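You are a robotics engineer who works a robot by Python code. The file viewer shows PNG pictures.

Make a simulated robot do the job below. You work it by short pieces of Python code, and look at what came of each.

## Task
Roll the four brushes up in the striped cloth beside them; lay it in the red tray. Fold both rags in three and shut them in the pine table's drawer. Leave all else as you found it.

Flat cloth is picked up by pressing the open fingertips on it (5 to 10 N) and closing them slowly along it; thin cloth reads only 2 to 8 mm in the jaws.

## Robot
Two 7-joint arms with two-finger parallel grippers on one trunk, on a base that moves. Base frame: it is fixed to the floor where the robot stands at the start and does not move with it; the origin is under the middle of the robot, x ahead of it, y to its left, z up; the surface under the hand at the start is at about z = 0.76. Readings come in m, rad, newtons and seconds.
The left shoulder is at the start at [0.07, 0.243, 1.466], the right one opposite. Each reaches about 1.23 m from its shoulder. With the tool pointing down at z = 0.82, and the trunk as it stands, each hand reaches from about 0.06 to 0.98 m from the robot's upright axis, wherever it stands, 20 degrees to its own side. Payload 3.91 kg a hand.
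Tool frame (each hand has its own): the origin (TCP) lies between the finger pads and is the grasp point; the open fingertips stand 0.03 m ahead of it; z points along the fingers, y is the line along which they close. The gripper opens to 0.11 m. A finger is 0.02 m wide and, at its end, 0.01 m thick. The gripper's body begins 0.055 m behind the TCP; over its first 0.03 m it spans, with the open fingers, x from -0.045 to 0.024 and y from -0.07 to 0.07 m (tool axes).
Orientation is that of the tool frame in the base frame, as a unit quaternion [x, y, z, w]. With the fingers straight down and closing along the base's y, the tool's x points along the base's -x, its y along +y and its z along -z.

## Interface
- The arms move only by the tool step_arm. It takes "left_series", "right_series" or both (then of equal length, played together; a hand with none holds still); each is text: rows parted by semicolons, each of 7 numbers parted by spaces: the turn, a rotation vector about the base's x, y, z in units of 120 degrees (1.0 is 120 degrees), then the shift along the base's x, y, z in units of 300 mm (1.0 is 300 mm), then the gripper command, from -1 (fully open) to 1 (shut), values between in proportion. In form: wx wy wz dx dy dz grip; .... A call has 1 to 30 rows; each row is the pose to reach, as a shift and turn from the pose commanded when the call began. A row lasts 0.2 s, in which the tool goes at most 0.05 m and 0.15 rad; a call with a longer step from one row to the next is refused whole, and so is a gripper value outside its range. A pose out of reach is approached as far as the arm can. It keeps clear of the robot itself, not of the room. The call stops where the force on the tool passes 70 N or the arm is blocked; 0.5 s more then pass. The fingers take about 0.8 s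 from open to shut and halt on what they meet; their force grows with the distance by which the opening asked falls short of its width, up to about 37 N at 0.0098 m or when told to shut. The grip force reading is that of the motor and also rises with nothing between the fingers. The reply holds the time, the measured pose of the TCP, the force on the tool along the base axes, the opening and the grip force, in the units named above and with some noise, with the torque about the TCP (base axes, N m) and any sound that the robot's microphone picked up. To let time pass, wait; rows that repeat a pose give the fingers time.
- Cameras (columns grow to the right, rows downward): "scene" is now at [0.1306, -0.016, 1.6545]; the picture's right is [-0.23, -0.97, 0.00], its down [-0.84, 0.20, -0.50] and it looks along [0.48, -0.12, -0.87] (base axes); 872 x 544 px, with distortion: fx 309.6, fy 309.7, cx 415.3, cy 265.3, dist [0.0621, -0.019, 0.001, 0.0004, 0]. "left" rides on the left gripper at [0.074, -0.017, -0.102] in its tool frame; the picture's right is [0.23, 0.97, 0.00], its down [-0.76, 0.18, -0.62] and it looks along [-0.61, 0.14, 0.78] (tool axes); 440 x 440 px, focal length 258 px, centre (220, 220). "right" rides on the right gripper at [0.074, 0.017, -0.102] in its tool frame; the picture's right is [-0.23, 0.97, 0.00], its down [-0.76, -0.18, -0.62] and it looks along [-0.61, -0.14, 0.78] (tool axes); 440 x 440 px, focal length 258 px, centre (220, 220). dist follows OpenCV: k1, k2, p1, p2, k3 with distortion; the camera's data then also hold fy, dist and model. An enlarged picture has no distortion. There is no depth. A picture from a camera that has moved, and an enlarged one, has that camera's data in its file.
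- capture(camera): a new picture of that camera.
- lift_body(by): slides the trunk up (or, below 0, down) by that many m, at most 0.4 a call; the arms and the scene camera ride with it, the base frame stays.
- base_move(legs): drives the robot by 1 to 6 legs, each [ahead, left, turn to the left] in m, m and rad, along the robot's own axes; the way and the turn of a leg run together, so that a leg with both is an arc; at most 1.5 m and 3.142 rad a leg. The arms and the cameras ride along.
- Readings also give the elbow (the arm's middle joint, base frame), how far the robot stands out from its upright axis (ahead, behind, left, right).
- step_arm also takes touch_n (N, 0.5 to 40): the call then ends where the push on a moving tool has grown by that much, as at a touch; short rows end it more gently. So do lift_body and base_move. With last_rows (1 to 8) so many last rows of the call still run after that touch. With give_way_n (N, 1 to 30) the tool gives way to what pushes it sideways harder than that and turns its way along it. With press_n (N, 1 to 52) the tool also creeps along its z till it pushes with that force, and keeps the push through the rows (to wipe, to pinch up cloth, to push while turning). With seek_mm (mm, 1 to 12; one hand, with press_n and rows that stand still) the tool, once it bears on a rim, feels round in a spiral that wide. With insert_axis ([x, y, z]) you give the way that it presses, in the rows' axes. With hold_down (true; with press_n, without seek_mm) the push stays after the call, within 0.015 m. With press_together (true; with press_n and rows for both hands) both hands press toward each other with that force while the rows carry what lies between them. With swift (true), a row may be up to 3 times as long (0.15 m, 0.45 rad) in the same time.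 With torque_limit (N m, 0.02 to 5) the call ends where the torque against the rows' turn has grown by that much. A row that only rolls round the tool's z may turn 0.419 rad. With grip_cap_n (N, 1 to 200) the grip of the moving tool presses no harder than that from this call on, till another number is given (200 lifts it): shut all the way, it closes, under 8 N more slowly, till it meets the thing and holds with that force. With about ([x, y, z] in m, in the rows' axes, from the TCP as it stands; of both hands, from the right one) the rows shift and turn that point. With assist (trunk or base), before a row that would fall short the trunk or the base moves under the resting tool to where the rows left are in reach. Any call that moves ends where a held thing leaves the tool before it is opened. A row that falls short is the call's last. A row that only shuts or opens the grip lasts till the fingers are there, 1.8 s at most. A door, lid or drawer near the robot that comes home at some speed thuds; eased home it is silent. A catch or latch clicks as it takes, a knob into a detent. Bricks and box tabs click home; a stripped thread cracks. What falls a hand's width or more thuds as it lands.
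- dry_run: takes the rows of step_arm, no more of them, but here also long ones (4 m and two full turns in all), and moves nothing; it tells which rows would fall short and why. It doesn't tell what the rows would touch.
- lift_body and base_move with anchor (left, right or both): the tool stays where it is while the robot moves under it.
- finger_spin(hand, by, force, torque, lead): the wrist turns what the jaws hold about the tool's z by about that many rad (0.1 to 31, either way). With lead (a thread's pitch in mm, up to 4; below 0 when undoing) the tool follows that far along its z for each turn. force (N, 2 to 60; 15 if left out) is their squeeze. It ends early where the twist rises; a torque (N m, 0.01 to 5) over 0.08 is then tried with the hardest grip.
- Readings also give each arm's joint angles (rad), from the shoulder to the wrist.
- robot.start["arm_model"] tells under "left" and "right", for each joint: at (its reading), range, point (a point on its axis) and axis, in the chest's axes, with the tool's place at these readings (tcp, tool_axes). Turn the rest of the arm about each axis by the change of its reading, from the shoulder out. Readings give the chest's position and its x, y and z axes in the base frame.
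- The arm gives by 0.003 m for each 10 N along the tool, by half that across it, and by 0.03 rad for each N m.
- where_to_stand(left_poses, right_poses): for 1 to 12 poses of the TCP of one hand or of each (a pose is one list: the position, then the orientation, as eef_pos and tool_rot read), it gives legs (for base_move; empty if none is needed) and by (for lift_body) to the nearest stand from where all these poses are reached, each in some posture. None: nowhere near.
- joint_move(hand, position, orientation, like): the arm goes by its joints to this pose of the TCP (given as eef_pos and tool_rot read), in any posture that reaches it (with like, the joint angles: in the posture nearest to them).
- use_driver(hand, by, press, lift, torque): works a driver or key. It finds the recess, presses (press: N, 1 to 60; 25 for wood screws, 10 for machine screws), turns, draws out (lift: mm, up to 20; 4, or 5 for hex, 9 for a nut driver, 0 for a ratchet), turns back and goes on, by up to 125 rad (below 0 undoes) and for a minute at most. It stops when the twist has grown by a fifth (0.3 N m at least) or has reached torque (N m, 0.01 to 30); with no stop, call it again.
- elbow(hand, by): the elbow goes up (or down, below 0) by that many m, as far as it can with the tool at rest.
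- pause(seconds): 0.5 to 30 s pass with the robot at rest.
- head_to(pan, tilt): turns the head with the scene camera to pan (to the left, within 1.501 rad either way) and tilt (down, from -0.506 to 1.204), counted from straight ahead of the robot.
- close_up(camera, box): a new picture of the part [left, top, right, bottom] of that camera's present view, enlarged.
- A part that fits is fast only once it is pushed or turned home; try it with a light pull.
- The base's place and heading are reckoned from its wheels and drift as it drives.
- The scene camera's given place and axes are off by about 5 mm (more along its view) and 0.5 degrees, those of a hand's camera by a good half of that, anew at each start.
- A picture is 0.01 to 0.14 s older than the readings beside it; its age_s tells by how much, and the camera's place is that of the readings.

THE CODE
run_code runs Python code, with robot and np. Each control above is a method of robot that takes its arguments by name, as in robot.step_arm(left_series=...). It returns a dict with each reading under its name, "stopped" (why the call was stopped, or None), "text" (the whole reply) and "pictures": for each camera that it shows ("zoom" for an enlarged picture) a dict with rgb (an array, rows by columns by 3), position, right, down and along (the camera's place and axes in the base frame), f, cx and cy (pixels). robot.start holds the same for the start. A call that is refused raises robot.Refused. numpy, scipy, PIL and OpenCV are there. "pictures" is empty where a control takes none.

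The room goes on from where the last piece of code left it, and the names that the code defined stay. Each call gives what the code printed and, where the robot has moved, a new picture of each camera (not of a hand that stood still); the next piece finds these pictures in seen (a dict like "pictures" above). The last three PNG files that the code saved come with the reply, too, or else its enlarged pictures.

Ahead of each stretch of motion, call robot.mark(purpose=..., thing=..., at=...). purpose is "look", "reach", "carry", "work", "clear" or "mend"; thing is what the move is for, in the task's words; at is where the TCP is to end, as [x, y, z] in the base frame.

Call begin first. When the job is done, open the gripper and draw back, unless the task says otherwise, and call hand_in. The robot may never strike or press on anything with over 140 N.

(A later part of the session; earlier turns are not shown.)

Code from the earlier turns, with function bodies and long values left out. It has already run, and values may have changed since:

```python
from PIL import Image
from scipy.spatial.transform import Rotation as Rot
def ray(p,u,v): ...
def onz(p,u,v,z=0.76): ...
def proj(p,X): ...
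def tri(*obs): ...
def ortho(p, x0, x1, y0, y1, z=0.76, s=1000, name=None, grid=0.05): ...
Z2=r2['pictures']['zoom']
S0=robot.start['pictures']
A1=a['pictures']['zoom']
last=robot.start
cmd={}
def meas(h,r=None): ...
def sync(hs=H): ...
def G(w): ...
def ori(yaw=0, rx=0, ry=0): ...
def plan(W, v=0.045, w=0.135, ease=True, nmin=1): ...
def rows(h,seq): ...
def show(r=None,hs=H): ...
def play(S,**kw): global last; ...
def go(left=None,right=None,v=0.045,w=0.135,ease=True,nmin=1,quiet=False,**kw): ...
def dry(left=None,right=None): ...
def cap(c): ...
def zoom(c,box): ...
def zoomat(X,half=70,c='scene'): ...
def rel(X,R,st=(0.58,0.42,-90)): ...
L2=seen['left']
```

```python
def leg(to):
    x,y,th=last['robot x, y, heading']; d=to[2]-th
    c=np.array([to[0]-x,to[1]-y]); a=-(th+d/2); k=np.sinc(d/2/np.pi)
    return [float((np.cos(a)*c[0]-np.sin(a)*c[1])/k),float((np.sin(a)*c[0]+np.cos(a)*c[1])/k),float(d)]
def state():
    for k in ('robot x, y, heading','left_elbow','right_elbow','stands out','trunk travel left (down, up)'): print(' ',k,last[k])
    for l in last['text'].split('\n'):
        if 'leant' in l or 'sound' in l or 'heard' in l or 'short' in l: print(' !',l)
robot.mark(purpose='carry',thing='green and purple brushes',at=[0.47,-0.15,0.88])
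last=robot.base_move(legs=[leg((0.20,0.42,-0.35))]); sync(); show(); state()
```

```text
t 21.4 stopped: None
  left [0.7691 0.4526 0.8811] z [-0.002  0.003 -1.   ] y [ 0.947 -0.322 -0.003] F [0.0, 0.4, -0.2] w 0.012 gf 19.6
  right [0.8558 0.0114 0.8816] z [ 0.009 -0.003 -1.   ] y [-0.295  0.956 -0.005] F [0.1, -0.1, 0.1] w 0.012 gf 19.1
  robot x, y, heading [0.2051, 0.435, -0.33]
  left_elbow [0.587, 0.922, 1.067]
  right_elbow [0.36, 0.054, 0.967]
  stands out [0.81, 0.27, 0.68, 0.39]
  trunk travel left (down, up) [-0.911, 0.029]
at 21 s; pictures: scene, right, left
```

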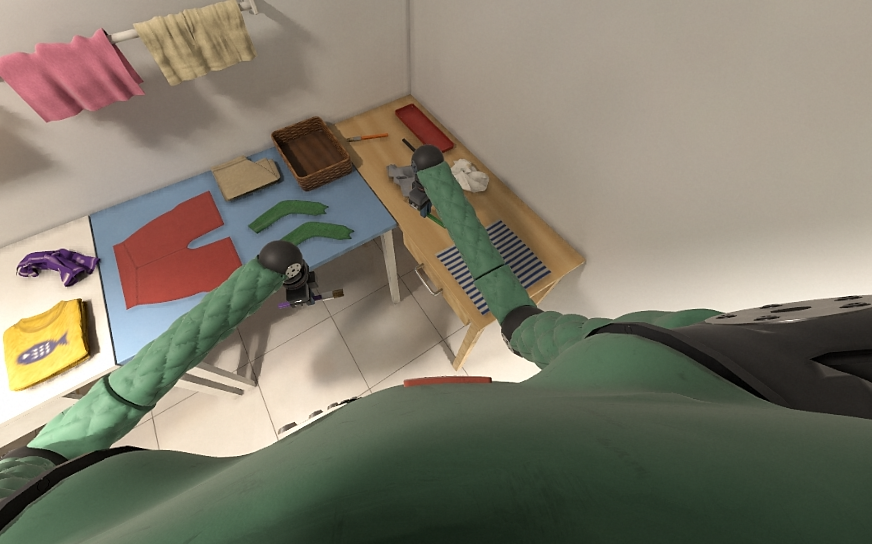

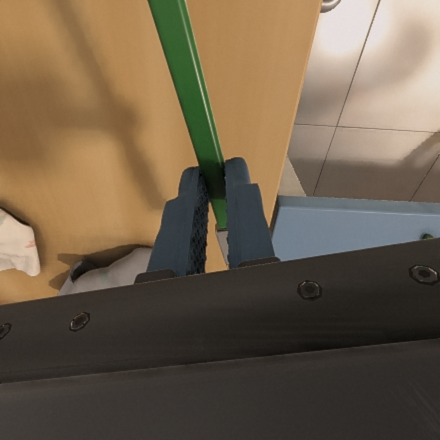

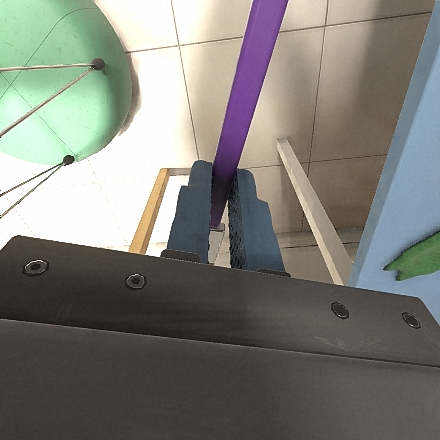

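```python
cmd['right'][2]=0.0; cmd['left'][2]=0.0
def W(a,l,z):
    x,y,th=last['robot x, y, heading']; return [x+a*np.cos(th)-l*np.sin(th),y+a*np.sin(th)+l*np.cos(th),z]
th=np.degrees(last['robot x, y, heading'][2])
go(right=[(W(0.53,-0.19,0.88),ori(90+th),None)]); state()
if not last['stopped']:
    last=robot.base_move(legs=[leg((0.59,0.39,-np.pi/2))]); sync(); show(); state()
    last=robot.head_to(pan=0.25,tilt=1.042)
```

```text
t 23.6 stopped: None
  right [0.6454 0.0846 0.8804] z [-0.    -0.003 -1.   ] y [-0.944  0.33  -0.   ] F [0.1, -0.1, -0.3] w 0.012 gf 19.2
  robot x, y, heading [0.205, 0.4348, -0.33]
  left_elbow [0.587, 0.9219, 1.068]
  right_elbow [0.166, -0.041, 0.973]
  stands out [0.59, 0.27, 0.68, 0.55]
  trunk travel left (down, up) [-0.911, 0.029]
t 27.3 stopped: None
  left [ 0.7945 -0.1408  0.8813] z [-0.     0.004 -1.   ] y [ 0.018 -1.    -0.004] F [0.5, -0.2, -0.4] w 0.012 gf 19.6
  right [ 0.405  -0.149   0.8808] z [-0.004 -0.    -1.   ] y [-0.02  1.    0.  ] F [0.2, -0.1, -0.1] w 0.012 gf 19.2
  robot x, y, heading [0.5871, 0.3852, -1.552]
  left_elbow [1.174, 0.19, 1.068]
  right_elbow [0.124, 0.258, 0.974]
  stands out [0.59, 0.27, 0.68, 0.56]
  trunk travel left (down, up) [-0.911, 0.029]
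 ! cut short: leg 1
at 29 s; pictures: scene, right, left
```

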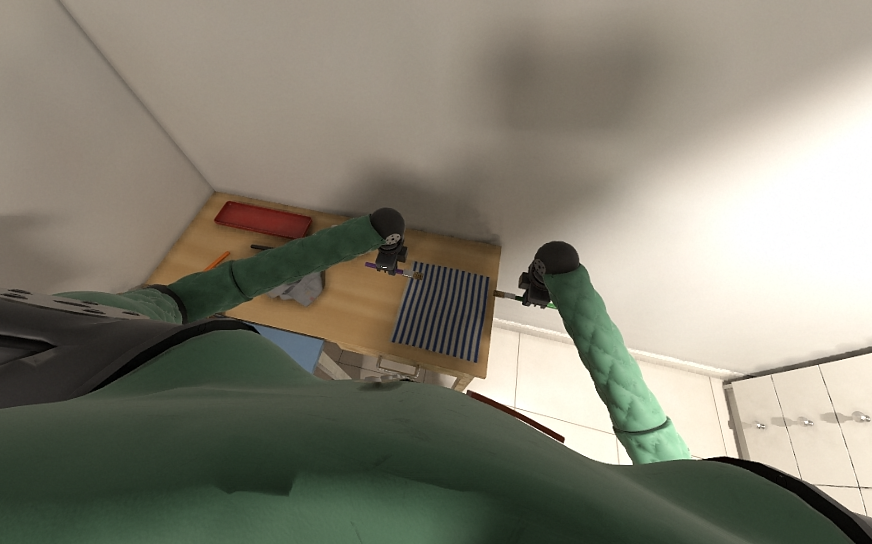

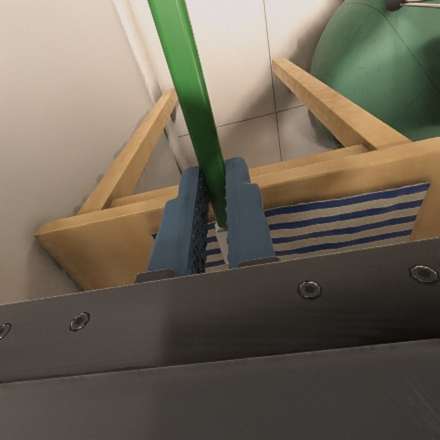

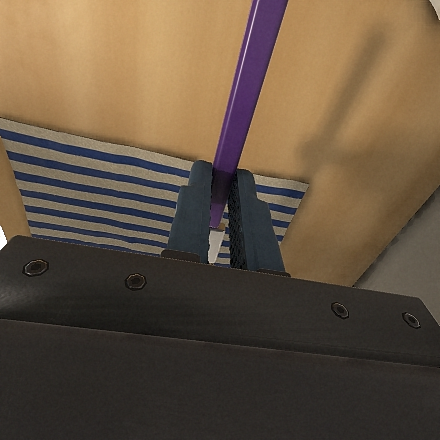

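```python
print(last['text'])
R2,L3,S2=seen['right'],seen['left'],seen['scene']
B1=zoom('scene',[350,220,550,390]); B2=zoom('scene',[130,170,370,330])
print('L cloth far+x',onz(L3,309,183,0.762),' L near+x',onz(L3,0,119,0.762))
print('R cloth near -x',onz(R2,430,183,0.762),'table corner',onz(R2,35,234))
ortho(B1,0.4,0.9,-0.45,0.15,z=0.762,s=1400,name='o1.png');ortho(B2,0.9,1.6,-0.45,0.15,z=0.765,s=1200,name='o2.png');Image.fromarray(B1['rgb']).save('o3.png')
```

```text
time_s: 28.6
left_eef_pos: [0.7948, -0.1417, 0.8807]
left_tool_rot: [1.0, 0.009, 0.0, -0.003]
left_contact_force: [0.4, -0.2, -0.3]
left_torque: [0.02, 0.05, 0.0]
left_grip_width: 0.012
left_grasp_force: 18.9
left_joint angles: [0.267, 0.735, -0.827, 2.056, 0.684, -1.641, -0.646]
left_elbow: [1.173, 0.19, 1.068]
right_eef_pos: [0.4055, -0.1501, 0.8803]
right_tool_rot: [-0.01, 1.0, 0.0, -0.002]
right_contact_force: [-0.1, 0.0, -0.2]
right_torque: [0.0, -0.01, 0.0]
right_grip_width: 0.012
right_grasp_force: 19.3
right_joint angles: [0.035, 0.452, -0.473, 2.051, 0.428, -1.836, -0.948]
right_elbow: [0.124, 0.258, 0.974]
trunk travel left (down, up): [-0.911, 0.029]
robot x, y, heading: [0.587, 0.3854, -1.552]
stands out: [0.59, 0.27, 0.68, 0.56]
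chest position: [0.5867, 0.3769, 1.4655]
chest axes: [[0.0162, -0.9999, -0.0055], [0.9999, 0.0162, -0.0007], [0.0008, -0.0055, 1.0]]
head pan, tilt: [0.251, 1.042]
stops so far: 1
L cloth far+x [ 0.7644 -0.2384  0.762 ]  L near+x [0.757  0.0388 0.762 ]
R cloth near -x [0.5006 0.0402 0.762 ] table corner [ 0.4797 -0.3833  0.76  ]
at 29 s; pictures: o1.png, o2.png, o3.png
```

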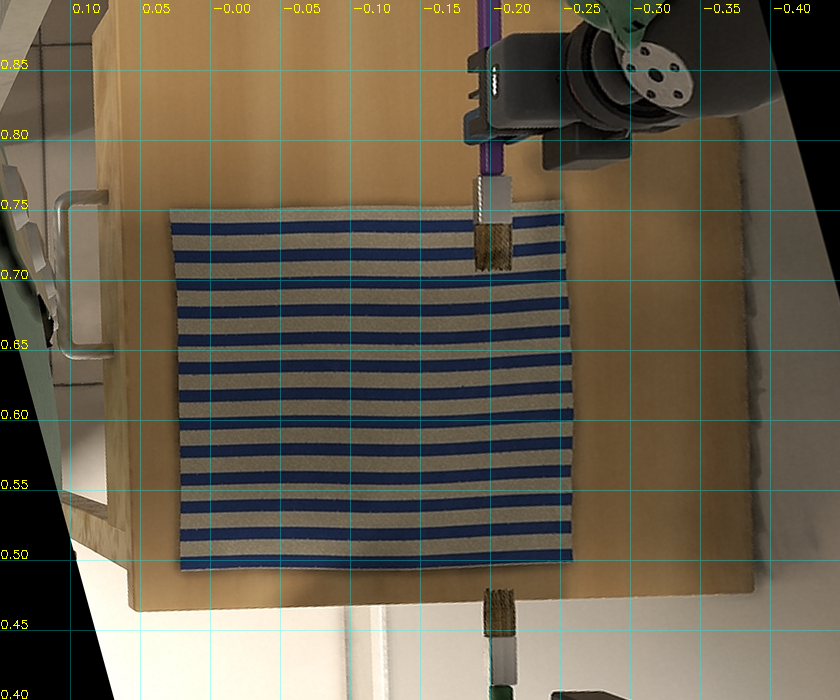

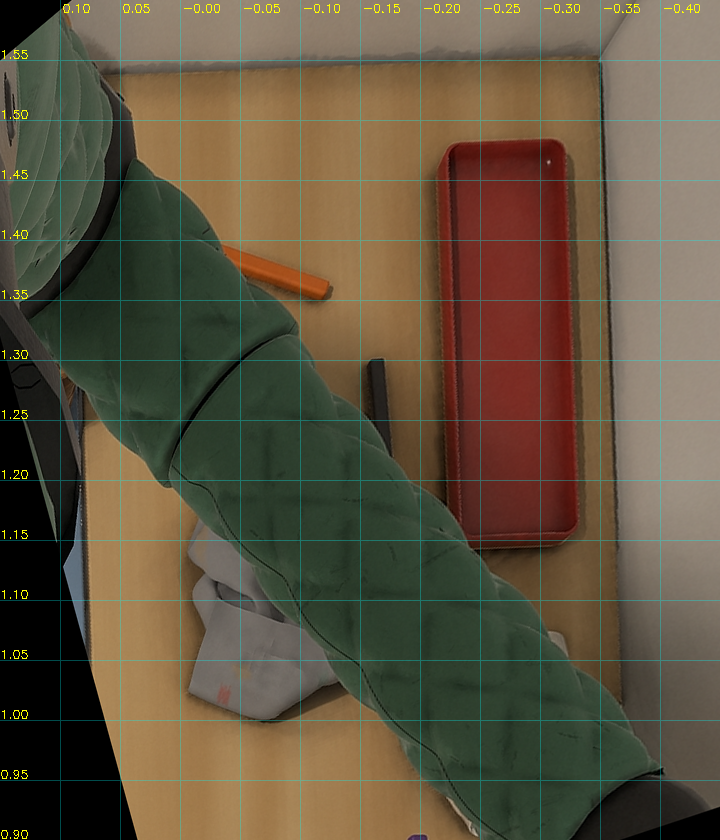

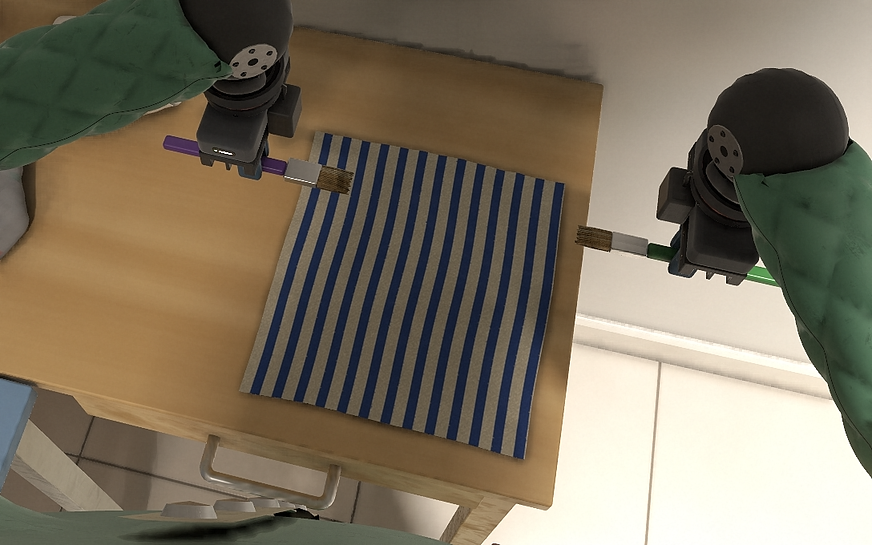

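```python
from scipy.optimize import least_squares
COR=[(A1,431,332,[0.936,-0.156,0.772]),(A1,423,292,[0.967,-0.158,0.772]),(A1,203,404,[0.912,-0.014,0.772]),(Z2,504,88,onz(S0['right'],288,223,0.762)),
(B1,316,130,[0.7644,-0.2384,0.762]),(B1,240,391,[0.757,0.0388,0.762]),(B1,525,459,[0.5006,0.0402,0.762]),(B1,603,83,[0.4797,-0.3833,0.76])]
def fixp(p,x):
    M=np.stack([p['right'],p['down'],p['along']],1); M2=M@Rot.from_rotvec(x[:3]).as_matrix()
    q=dict(p); q['right'],q['down'],q['along']=M2.T; q['position']=np.array(p['position'])+M@x[3:]; q['fixed']=True; return q
def res(x):
    e=[(onz(fixp(p,x),u,v,X[2])-X)[:2]/0.002 for p,u,v,X in COR]
    return np.r_[np.concatenate(e),x[:3]/0.008,x[3:]/0.006]
CAL=least_squares(res,np.zeros(6)).x; print(CAL,res(CAL)[:16].reshape(-1,2)*2)
def F(p): return p if p.get('fixed') else fixp(p,CAL)
def cap(c):
    p=robot.capture(camera=c)['pictures'][c]; return F(p) if c=='scene' else p
def zoom(c,box):
    p=robot.close_up(camera=c,box=[int(b) for b in box])['pictures']['zoom']; return F(p) if c=='scene' else p
B1=F(B1);B2=F(B2)
CC=np.array([onz(B1,*q,0.762) for q in [(316,130),(240,391),(525,459),(564,183)]]);print(CC,CC.mean(0))
print('held purple',onz(B1,165,143,0.862),onz(B1,353,183,0.858),'held green',onz(B1,576,236,0.858),onz(B1,778,277,0.862))
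```

```text
[-0.0035 -0.0006  0.0016 -0.0096  0.005  -0.0098] [[-0.1051  0.4059]
 [ 0.8843  0.2431]
 [ 0.5777 -2.5019]
 [-1.1713 -0.3175]
 [ 0.1117 -2.4244]
 [ 0.4926  3.8076]
 [-2.7136 -5.5954]
 [ 3.1651  4.1452]]
[[ 0.7645 -0.2408  0.762 ]
 [ 0.7575  0.0426  0.762 ]
 [ 0.4979  0.0346  0.762 ]
 [ 0.5055 -0.2463  0.762 ]] [ 0.6313 -0.1025  0.762 ]
held purple [ 0.8782 -0.1342  0.862 ] [ 0.7011 -0.1412  0.858 ] held green [ 0.499  -0.1416  0.858 ] [ 0.3275 -0.1464  0.862 ]
at 29 s; pictures: none, as the robot has not moved
```

```python
cmd['right'][2]=0.0; cmd['left'][2]=0.0
YAW=1.3
robot.mark(purpose='carry',thing='purple brush',at=[0.633,-0.151,0.795])
go(left=[([0.66,-0.150,0.855],ori(180+YAW),None),([0.633,-0.151,0.812],None,None)])
go(left=[([0.633,-0.151,0.788],None,None)],v=0.004,ease=False,touch_n=2);
```

```text
t 30.7 stopped: None
  left [ 0.6328 -0.152   0.8115] z [ 0.002  0.006 -1.   ] y [ 0.018 -1.    -0.006] F [0.5, -0.2, 0.0] w 0.012 gf 19.4
t 32.7 stopped: stopped in row 7 (left hand): the force on the tool changed by as much as was asked; the commanded pose now lies on the row's line, as far along as the tool got
  left [ 0.6332 -0.1525  0.7922] z [ 0.002  0.004 -1.   ] y [ 0.018 -1.    -0.004] F [0.1, -0.8, 1.5] w 0.012 gf 19.5
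at 33 s; pictures: scene, left
```

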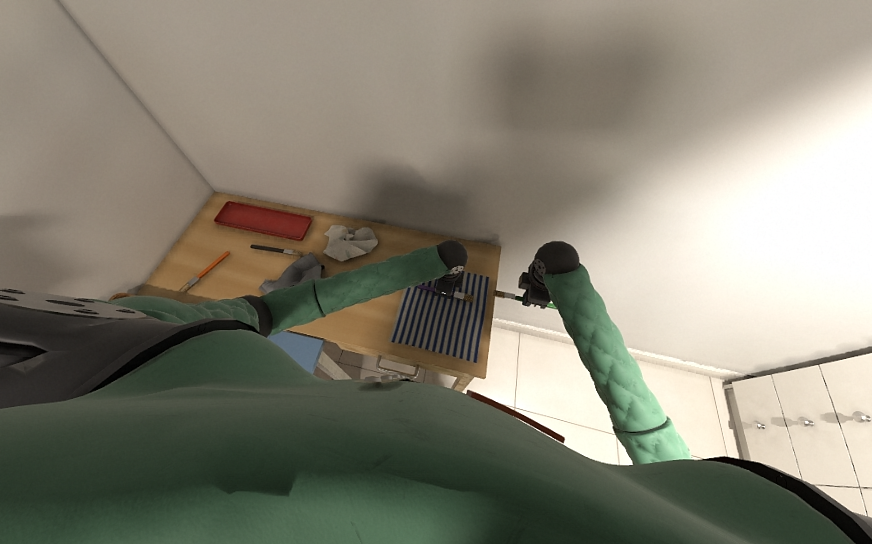

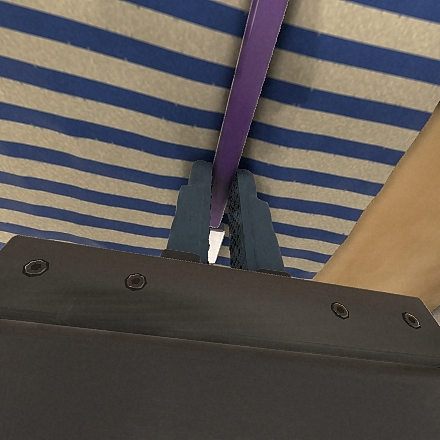

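```python
B3=zoom('scene',[160,190,390,330])
ortho(B3,0.85,1.55,-0.4,0.15,z=0.770,s=1400,name='o1.png');Image.fromarray(B3['rgb']).save('o2.png')
```

```text
at 33 s; pictures: o1.png, o2.png
```

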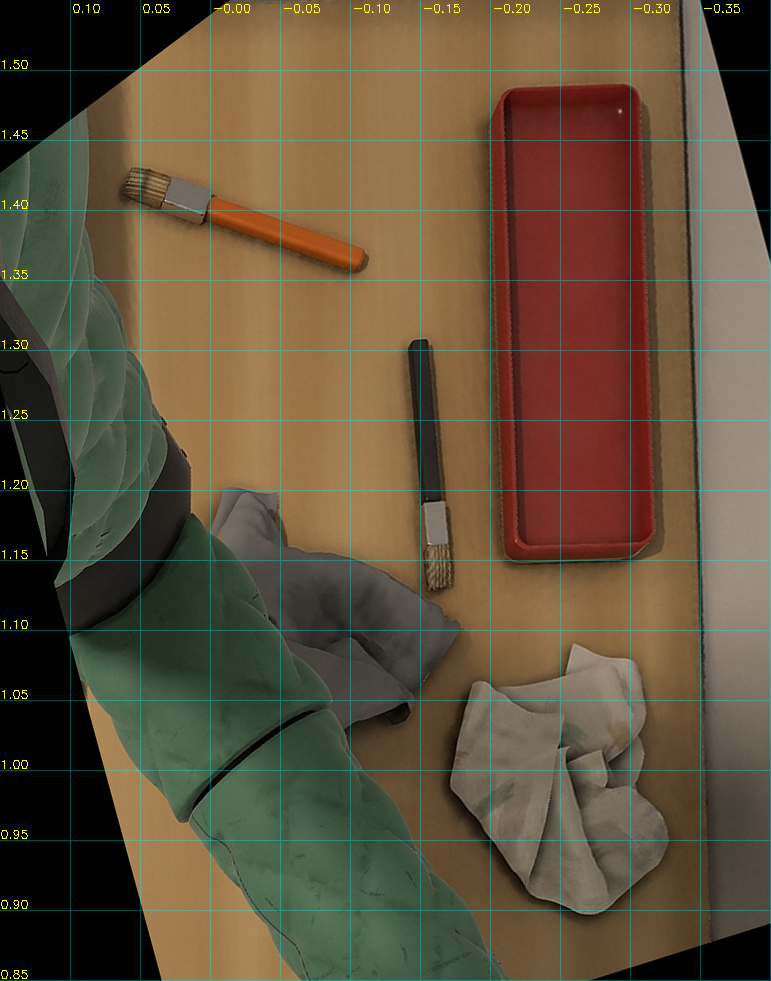

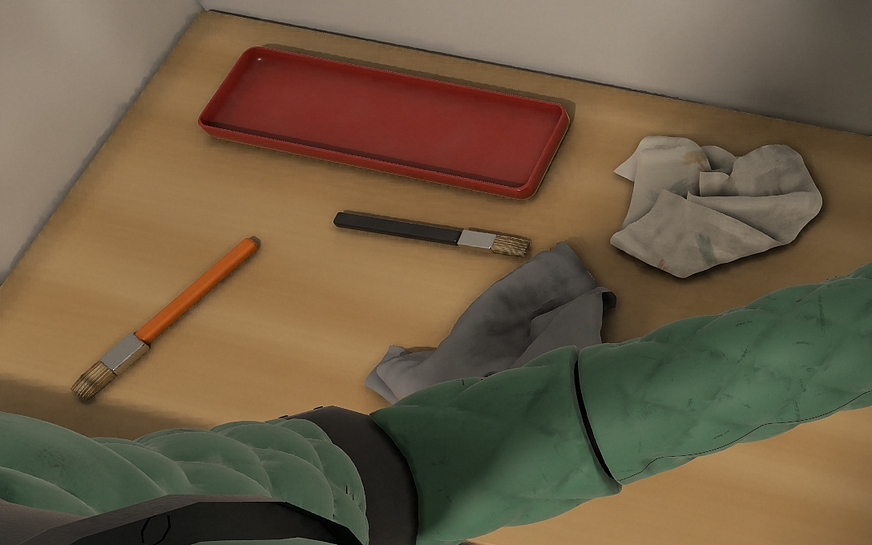

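```python
robot.mark(purpose='reach',thing='black brush',at=[1.2185,-0.156,0.7915])
cmd['left'][2]=0.012
go(left=[([0.633,-0.152,0.7935],None,0.03)],nmin=2,quiet=True)
go(left=[([0.636,-0.152,0.83],None,0.035),([0.80,-0.15,0.875],None,0.04),([1.12,-0.155,0.875],ori(184.8),0.04),([1.2185,-0.156,0.83],None,None)],
   right=[(None,None,None),([0.50,-0.135,0.87],ori(YAW),None),([0.625,-0.1245,0.83],None,None),([0.631,-0.1245,0.805],None,None)]);state()
```

```text
t 38.3 stopped: None
  left [ 1.2191 -0.1559  0.8301] z [ 0.002 -0.004 -1.   ] y [ 0.086 -0.996  0.004] F [0.1, 0.0, 0.0] w 0.0382 gf 0.1
  right [ 0.6319 -0.1251  0.8043] z [-0.004 -0.    -1.   ] y [-0.02  1.    0.  ] F [0.0, 0.1, 0.1] w 0.012 gf 19.9
  robot x, y, heading [0.587, 0.3854, -1.552]
  left_elbow [1.327, 0.28, 1.256]
  right_elbow [0.279, 0.233, 0.934]
  stands out [0.61, 0.27, 0.83, 0.39]
  trunk travel left (down, up) [-0.911, 0.029]
at 38 s; pictures: scene, right, left
```

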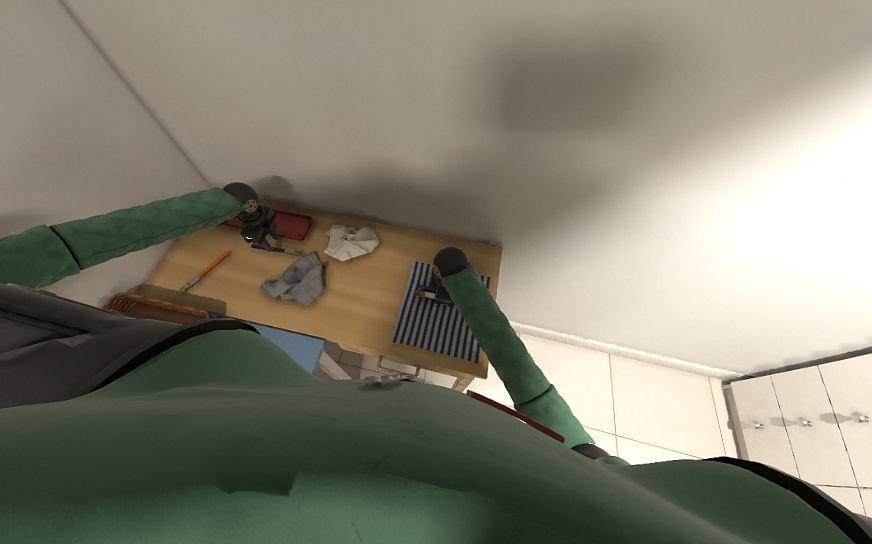

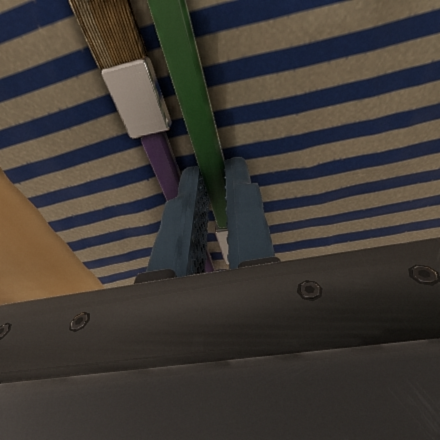

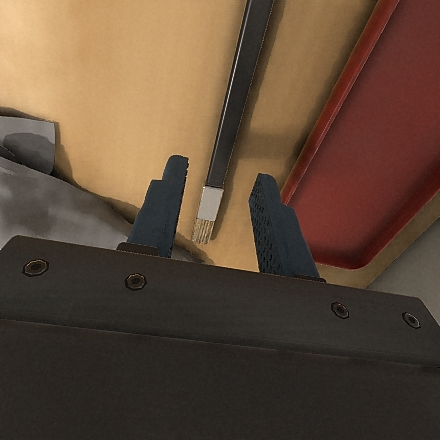

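```python
L4=seen['left'];R4=seen['right']
print('black',onz(L4,259,0,0.772),onz(L4,212,187,0.772),onz(L4,200,243,0.768))
print('purple',onz(R4,152,136,0.773),onz(R4,125,64,0.773),onz(R4,172,195,0.773))
Q=Rot.from_euler('z',-0.33); Sx=dict(F(S0['scene']))
for k in ('right','down','along'): Sx[k]=Q.apply(Sx[k])
Sx['position']=Q.apply(Sx['position']-np.array([-0.0016,0,0]))+[0.2051,0.435,0]
print('towel corner',tri((F(S0['scene']),256,22),(Sx,256,60)),tri((F(S0['scene']),177,33),(Sx,170,84)))
for x in (1.45,1.5,1.55):
    o,d=ray(Sx,247,5); print('rail end',o+d*(x-o[0])/d[0])
print('basket rim',tri((F(S0['scene']),325,92),(Sx,321,117)),tri((F(S0['scene']),331,135),(Sx,350,160)))
```

```text
black [ 1.3017 -0.1487  0.772 ] [ 1.1971 -0.1572  0.772 ] [ 1.1373 -0.1644  0.768 ]
purple [ 0.5994 -0.1545  0.773 ] [ 0.5661 -0.1542  0.773 ] [ 0.6366 -0.156   0.773 ]
towel corner (array([1.5266, 0.2415, 1.093 ]), [0.00632379728659477, 0.006323797286594915]) (array([1.5221, 0.5041, 1.0897]), [0.0009830021339249095, 0.0009830021339252049])
rail end [1.45   0.217  1.2505]
rail end [1.5    0.2093 1.2323]
rail end [1.55   0.2016 1.2141]
basket rim (array([1.5936, 0.0729, 0.7878]), [0.002818626453909499, 0.0028186264539093765]) (array([1.3054, 0.0801, 0.7772]), [0.004762812111887526, 0.004762812111887542])
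at 38 s; pictures: none, as the robot has not moved
```

```python
cmd['right'][2]=0.0
go(left=[([1.225,-0.155,0.81],None,0.036),([1.225,-0.155,0.7912],None,None)],right=[([0.631,-0.1255,0.798],None,None),([0.631,-0.1255,0.7925],None,None)],v=0.015)
if not last['stopped']:
    play({'left':[(cmd['left'][0],cmd['left'][1],0.0)]*2,'right':[(cmd['right'][0],cmd['right'][1],0.021)]*2}); show()
    if last['left_grip_width']>0.008:
        robot.mark(purpose='carry',thing='black brush',at=[0.633,-0.126,0.805])
        go(left=[([1.222,-0.155,0.83],None,None),([1.10,-0.148,0.875],None,None),([0.74,-0.13,0.87],ori(180+YAW),None),([0.64,-0.126,0.835],None,None),([0.633,-0.126,0.818],None,None)],
           right=[([0.631,-0.1255,0.83],None,None),([0.56,-0.15,0.86],None,0.03),([0.45,-0.20,0.87],None,0.04)]);state()
```

```text
t 39.9 stopped: None
  left [ 1.2255 -0.1547  0.7914] z [ 0.    -0.002 -1.   ] y [ 0.086 -0.996  0.002] F [0.1, 0.2, 0.0] w 0.0352 gf 0.1
  right [ 0.6317 -0.1267  0.7923] z [-0.002 -0.    -1.   ] y [-0.02  1.    0.  ] F [-0.2, -0.4, 1.4] w 0.012 gf 19.2
t 41.7 stopped: None
  left [ 1.2259 -0.1544  0.7915] z [-0.004 -0.004 -1.   ] y [ 0.086 -0.996  0.004] F [0.1, 0.9, 2.7] w 0.012 gf 19.4
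  right [ 0.6312 -0.1265  0.7921] z [-0.004  0.002 -1.   ] y [-0.02   1.     0.002] F [0.3, 0.2, 1.2] w 0.021 gf 0.0
t 46.4 stopped: None
  left [ 0.633  -0.1255  0.8184] z [-0.002 -0.002 -1.   ] y [ 0.026 -1.     0.002] F [0.5, -0.1, -0.1] w 0.012 gf 19.0
  right [ 0.4503 -0.201   0.8694] z [-0.002  0.004 -1.   ] y [-0.02   1.     0.004] F [0.1, 0.2, -0.1] w 0.039 gf 0.1
  robot x, y, heading [0.587, 0.3854, -1.552]
  left_elbow [1.05, 0.158, 0.998]
  right_elbow [0.17, 0.207, 0.964]
  stands out [0.65, 0.27, 0.55, 0.51]
  trunk travel left (down, up) [-0.911, 0.029]
at 46 s; pictures: scene, right, left
```

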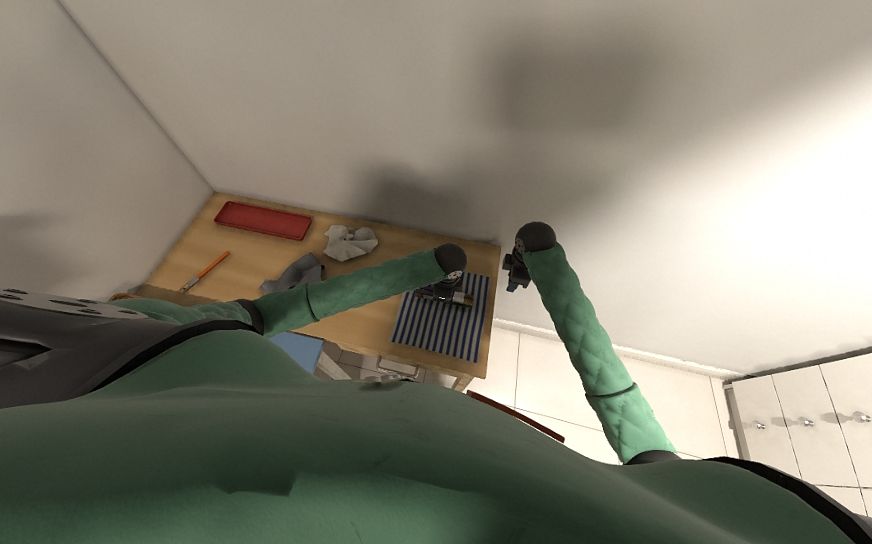

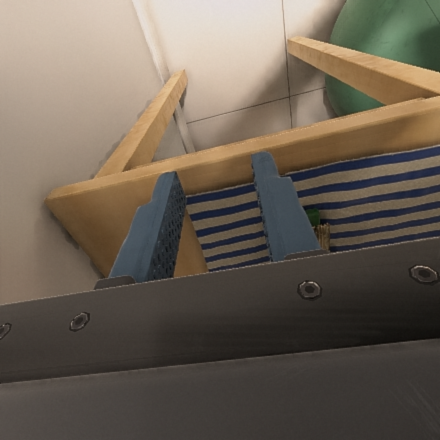

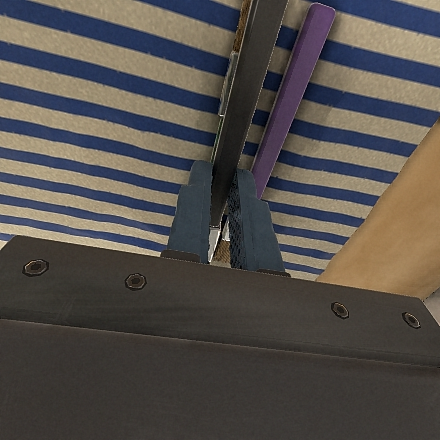

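```python
z=zoomat([0.632,-0.13,0.78],half=70)
L5=seen['left']
print('purple',onz(L5,323,6,0.773),onz(L5,263,175,0.773),'green ferrule edge',onz(L5,234,53,0.774),onz(L5,220,110,0.774),'black',onz(L5,270,0,0.799),onz(L5,228,160,0.799))
go(left=[([0.633,-0.1262,0.798],None,None)],v=0.004,ease=False,touch_n=1.5);
z=zoomat([0.632,-0.13,0.78],half=70)
```

```text
purple [ 0.7202 -0.1494  0.773 ] [ 0.6353 -0.1533  0.773 ] green ferrule edge [ 0.6938 -0.1166  0.774 ] [ 0.667  -0.1167  0.774 ] black [ 0.7144 -0.1227  0.799 ] [ 0.6515 -0.1249  0.799 ]
t 48.4 stopped: stopped in row 6 (left hand): the force on the tool changed by as much as was asked; the commanded pose now lies on the row's line, as far along as the tool got
  left [ 0.6319 -0.1259  0.8011] z [-0.002 -0.002 -1.   ] y [ 0.026 -1.     0.002] F [0.7, 0.2, 1.7] w 0.012 gf 19.3
at 48 s; pictures: scene, left, 062_zoom.png, 065_zoom.png
```

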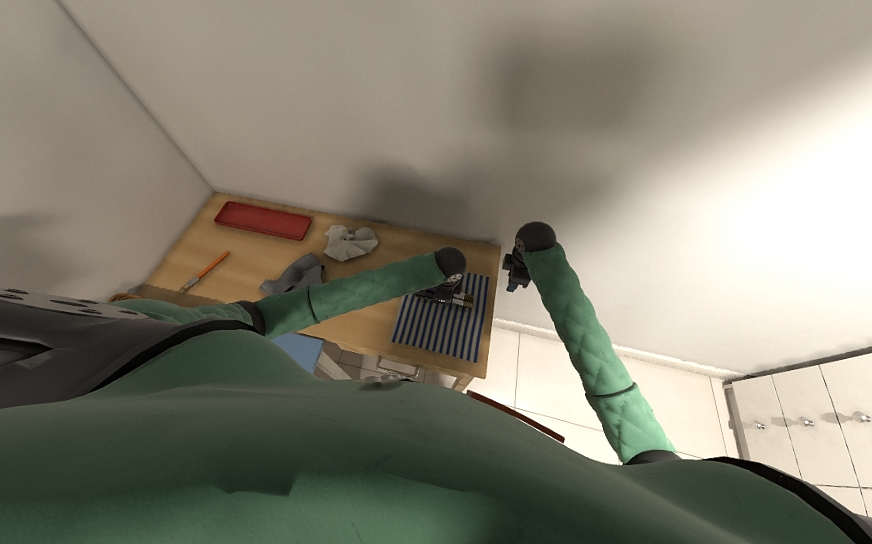

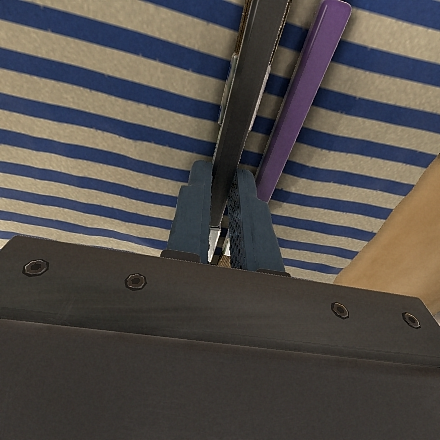

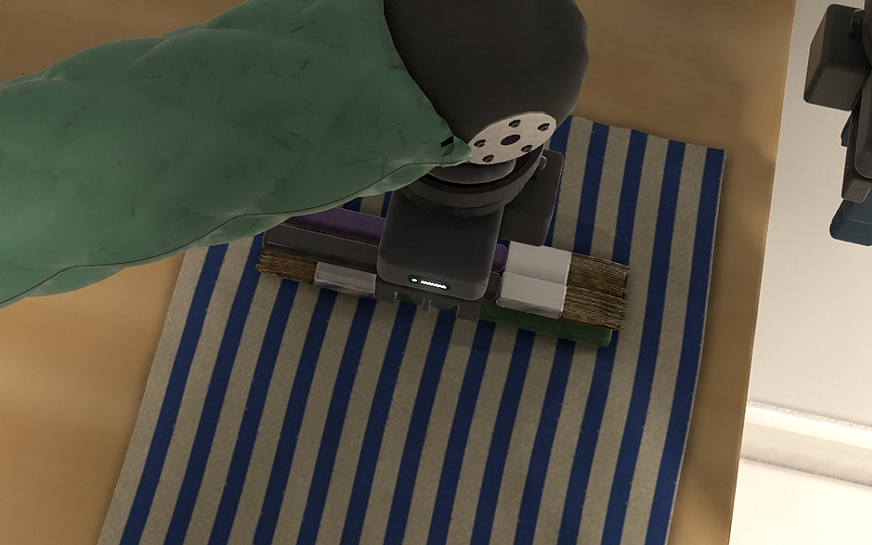

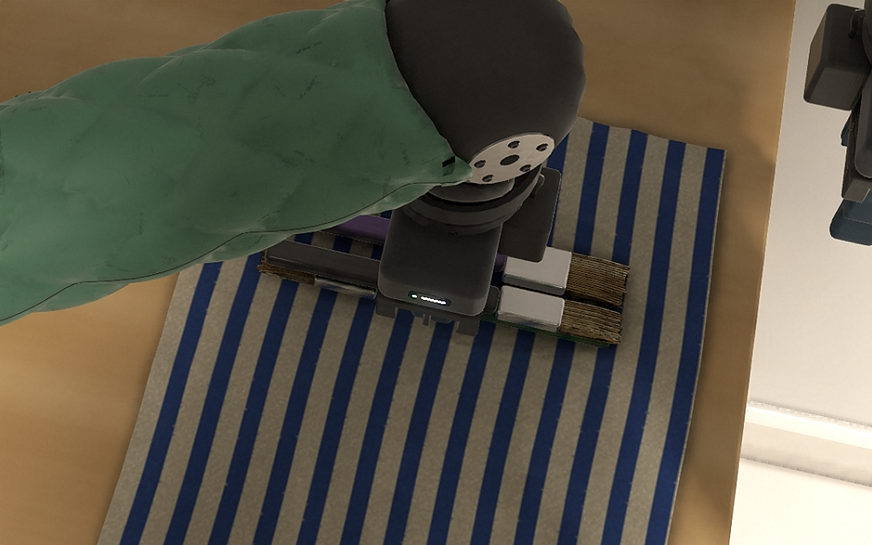

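```python
robot.mark(purpose='reach',thing='orange brush',at=[1.397,-0.023,0.7915])
cmd['left'][2]=0.012
go(left=[([0.6325,-0.126,0.8018],None,0.026)],nmin=2,quiet=True)
go(left=[([0.635,-0.126,0.84],None,0.032),([0.80,-0.12,0.88],ori(190),0.036),([1.28,-0.05,0.88],ori(245),0.036),([1.397,-0.023,0.84],ori(252.8),None)]);state()
```

```text
t 55.6 stopped: None
  left [ 1.3982 -0.0228  0.839 ] z [ 0.004  0.005 -1.   ] y [ 0.955 -0.296  0.002] F [0.2, 0.0, -0.1] w 0.036 gf 0.0
  robot x, y, heading [0.587, 0.3854, -1.552]
  left_elbow [1.365, 0.336, 1.387]
  right_elbow [0.168, 0.207, 0.965]
  stands out [0.65, 0.27, 0.88, 0.51]
  trunk travel left (down, up) [-0.911, 0.029]
at 56 s; pictures: scene, left
```

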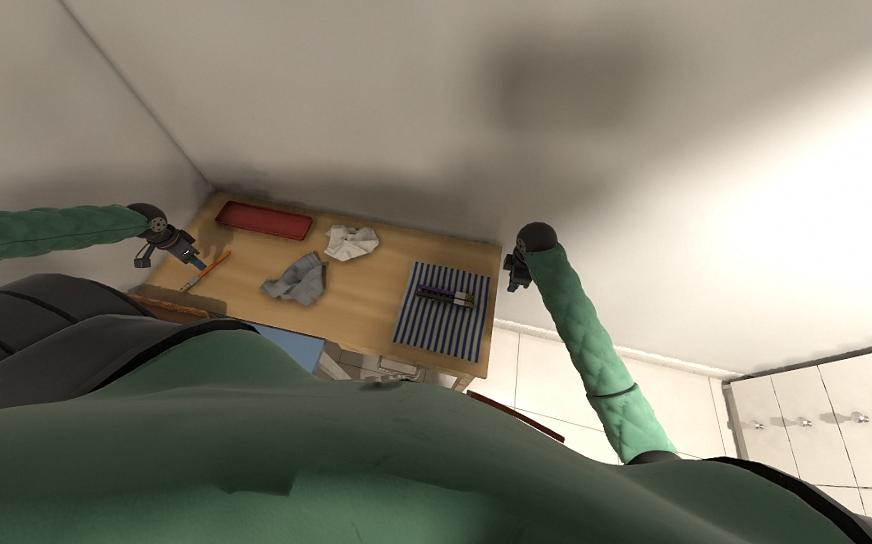

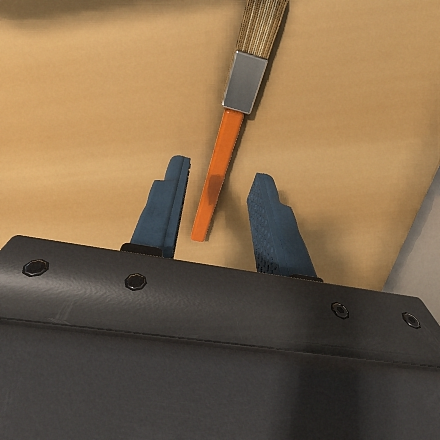

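```python
L6=seen['left']
e=onz(L6,199,240,0.769);j=onz(L6,236,110,0.77);d=(j-e)/np.linalg.norm(j-e);print(e,j,np.degrees(np.arctan2(d[1],d[0])),e+0.088*d)
B4=zoomat([0.632,-0.12,0.77],half=70)
ortho(B4,0.48,0.78,-0.27,0.06,z=0.775,s=2500,name='o1.png',grid=0.02);Image.fromarray(B4['rgb']).save('o2.png')
```

```text
[ 1.3732 -0.1046  0.769 ] [1.4104 0.005  0.77  ] 71.24614641749422 [ 1.4015 -0.0213  0.7698]
at 56 s; pictures: o1.png, o2.png
```

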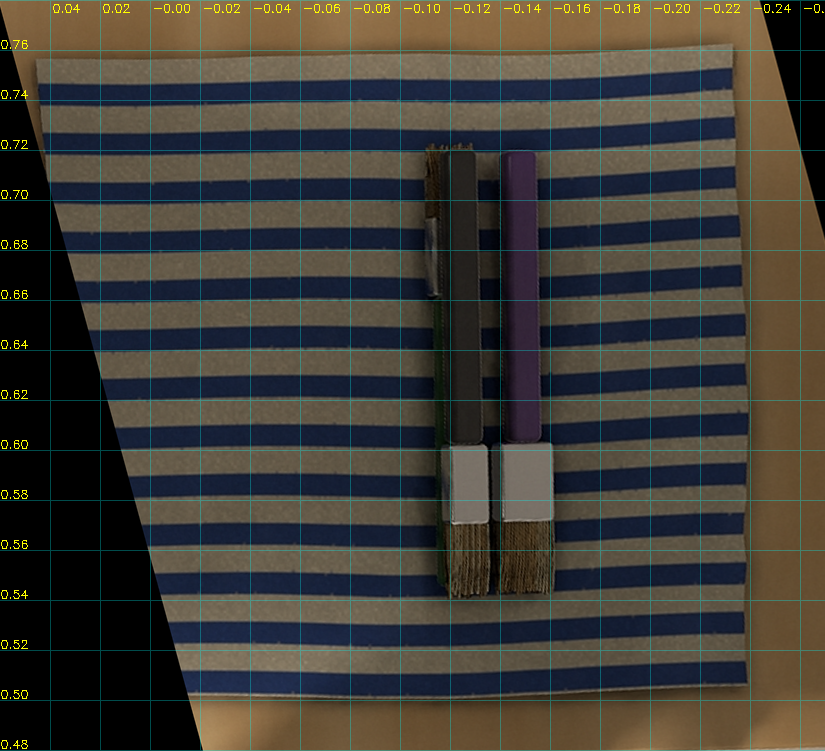

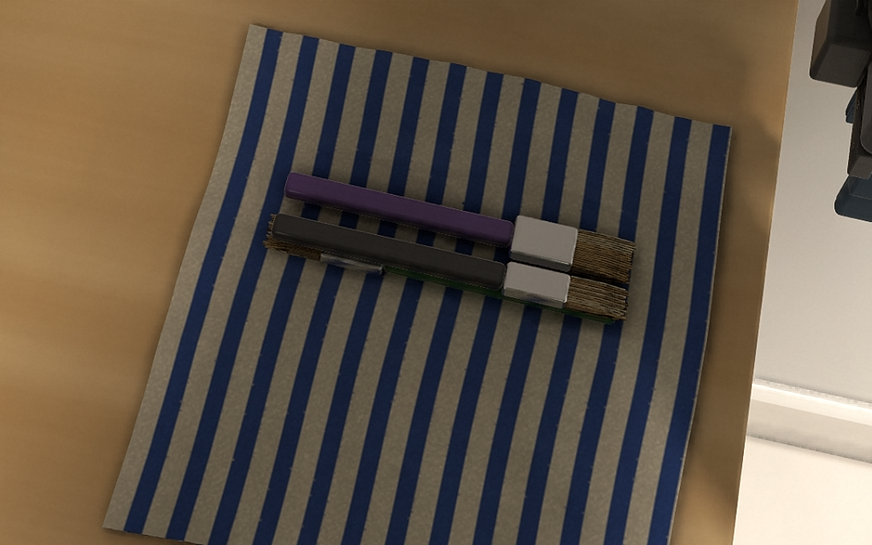

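```python
go(left=[([1.401,-0.0215,0.815],ori(251.3),0.034),([1.401,-0.0215,0.7915],None,None)],v=0.02)
if not last['stopped']:
    go(left=[(None,None,0.0)],nmin=2)
    if last['left_grip_width']>0.008:
        robot.mark(purpose='carry',thing='orange brush',at=[0.632,-0.153,0.802])
        go(left=[([1.395,-0.026,0.835],None,None),([1.24,-0.07,0.88],ori(232),None),([0.76,-0.148,0.875],ori(180+YAW),None),([0.64,-0.153,0.838],None,None),([0.632,-0.153,0.815],None,None)])
        if not last['stopped']: go(left=[([0.632,-0.153,0.798],None,None)],v=0.004,ease=False,touch_n=1.5)
state(); z=zoomat([0.632,-0.13,0.78],half=70)
```

```text
t 56.6 stopped: None
  left [ 1.4019 -0.0211  0.7907] z [ 0.  0. -1.] y [ 0.948 -0.318  0.   ] F [0.3, 0.0, 0.5] w 0.036 gf 0.0
t 58.5 stopped: None
  left [ 1.4023 -0.0212  0.7909] z [ 0.  0. -1.] y [ 0.948 -0.318  0.   ] F [0.2, -0.3, 0.6] w 0.012 gf 17.3
t 63.6 stopped: None
  left [ 0.6326 -0.1512  0.8156] z [ 0.002 -0.004 -1.   ] y [ 0.022 -1.     0.004] F [0.5, 0.1, 0.2] w 0.012 gf 17.2
t 65.3 stopped: stopped in row 5 (left hand): the force on the tool changed by as much as was asked; the commanded pose now lies on the row's line, as far along as the tool got
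  left [ 0.6318 -0.1515  0.8005] z [ 0.002 -0.002 -1.   ] y [ 0.022 -1.     0.002] F [1.2, 0.1, 1.8] w 0.012 gf 17.3
  robot x, y, heading [0.587, 0.3854, -1.552]
  left_elbow [1.0349, 0.151, 0.994]
  right_elbow [0.17, 0.207, 0.964]
  stands out [0.65, 0.27, 0.54, 0.51]
  trunk travel left (down, up) [-0.911, 0.029]
at 65 s; pictures: scene, left, 077_zoom.png
```

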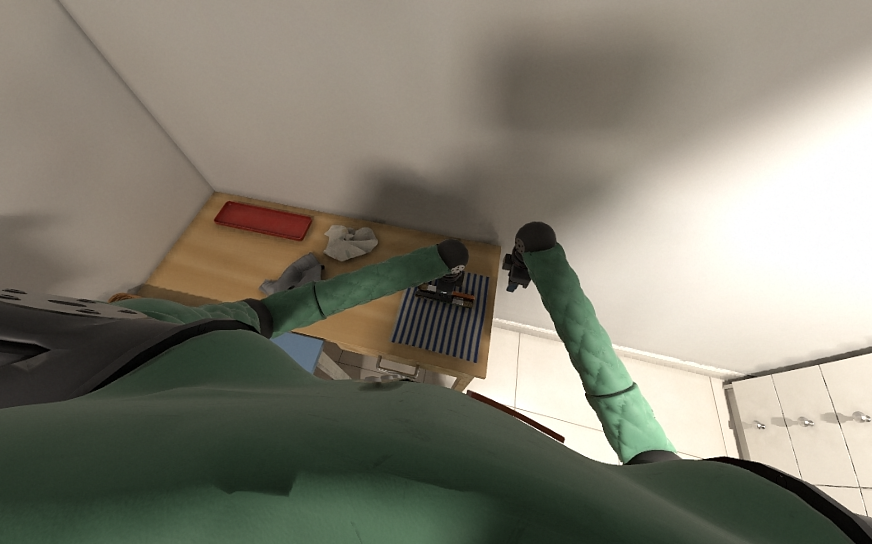

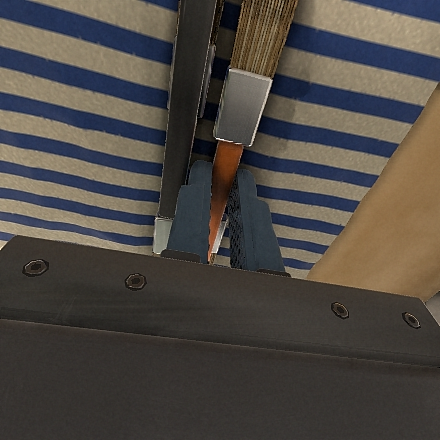

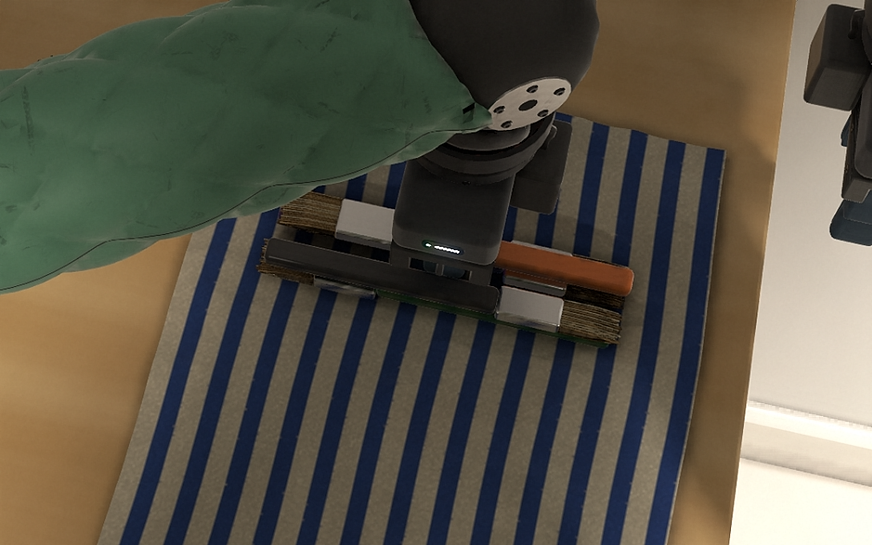

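```python
robot.mark(purpose='reach',thing='striped cloth',at=[0.703,-0.2235,0.792])
cmd['left'][2]=0.012
go(left=[([0.6318,-0.1535,0.8012],None,0.019)],nmin=2,quiet=True)
go(left=[([0.632,-0.1535,0.83],None,0.02),([0.68,-0.205,0.835],None,0.032),([0.703,-0.2225,0.812],None,0.032),([0.703,-0.2225,0.796],None,None)],
   right=[([0.47,-0.21,0.86],None,None),([0.535,-0.222,0.835],None,0.032),([0.563,-0.2255,0.812],None,0.032),([0.563,-0.2255,0.796],None,None)],v=0.03,grip_cap_n=200);state()
z=zoomat([0.632,-0.17,0.78],half=70)
```

```text
t 69.2 stopped: None
  left [ 0.7038 -0.2235  0.795 ] z [ 0.    -0.002 -1.   ] y [ 0.022 -1.     0.002] F [0.4, 0.1, 0.1] w 0.032 gf 0.1
  right [ 0.5628 -0.2271  0.7952] z [-0.004  0.006 -1.   ] y [-0.02   1.     0.006] F [0.1, 0.1, -0.2] w 0.032 gf 0.2
  robot x, y, heading [0.587, 0.3854, -1.552]
  left_elbow [1.066, 0.127, 1.017]
  right_elbow [0.256, 0.172, 0.949]
  stands out [0.67, 0.27, 0.57, 0.42]
  trunk travel left (down, up) [-0.911, 0.029]
at 69 s; pictures: scene, right, left, 082_zoom.png
```

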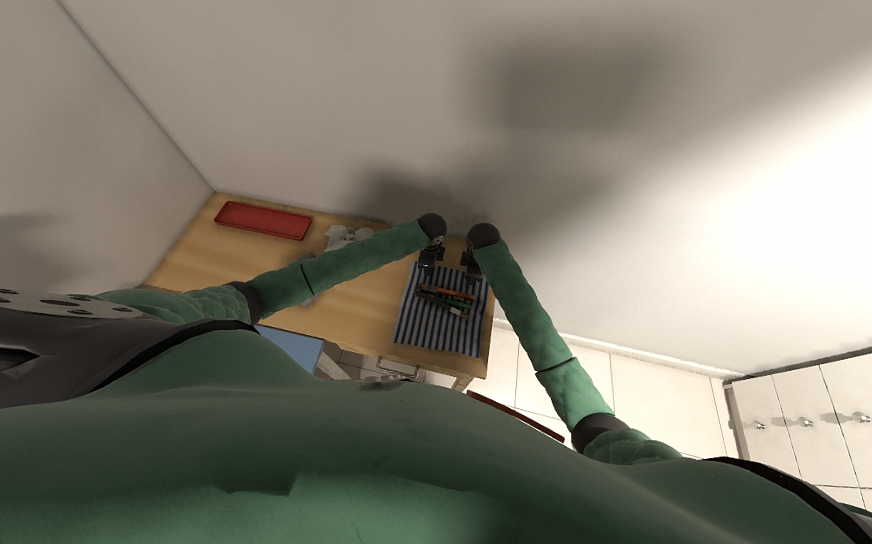

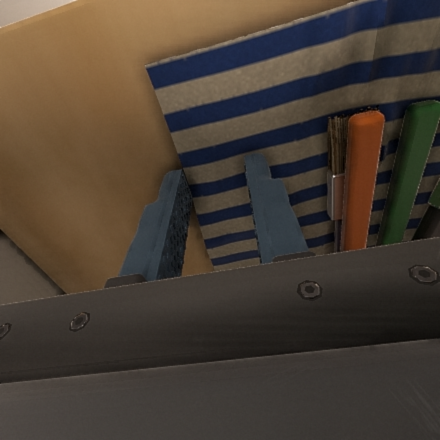

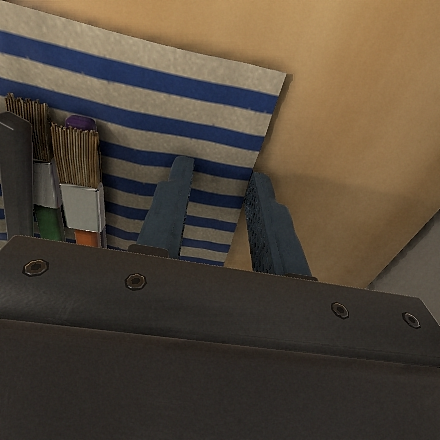

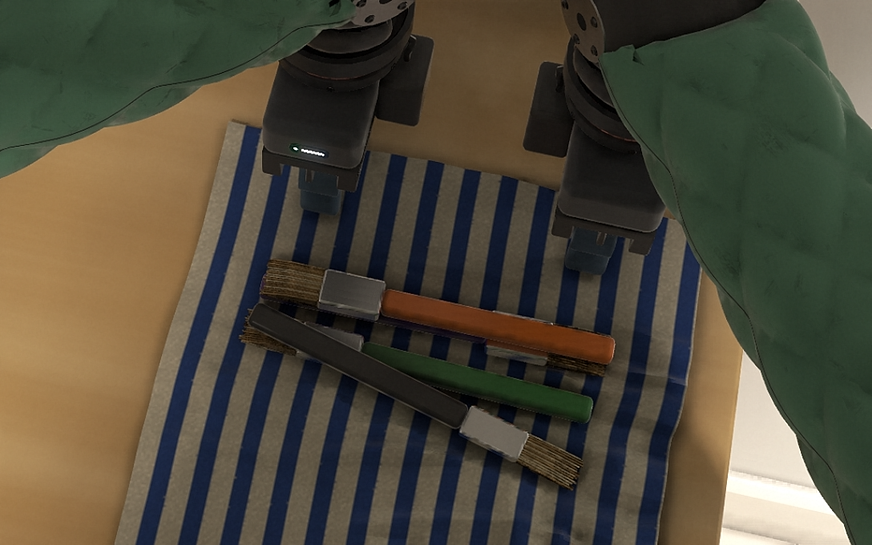

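```python
B5=zoomat([0.632,-0.11,0.77],half=75)
ortho(B5,0.48,0.78,-0.27,0.06,z=0.772,s=2500,name='o1.png',grid=0.02);Image.fromarray(B5['rgb']).save('o2.png')
print(onz(seen['right'],146,66,0.761),onz(seen['left'],287,73,0.761),onz(seen['right'],213,265,0.761),onz(seen['left'],224,262,0.761))
```

```text
[ 0.4999 -0.248   0.761 ] [ 0.7641 -0.2399  0.761 ] [ 0.6378 -0.2485  0.761 ] [ 0.633  -0.2448  0.761 ]
at 69 s; pictures: o1.png, o2.png
```

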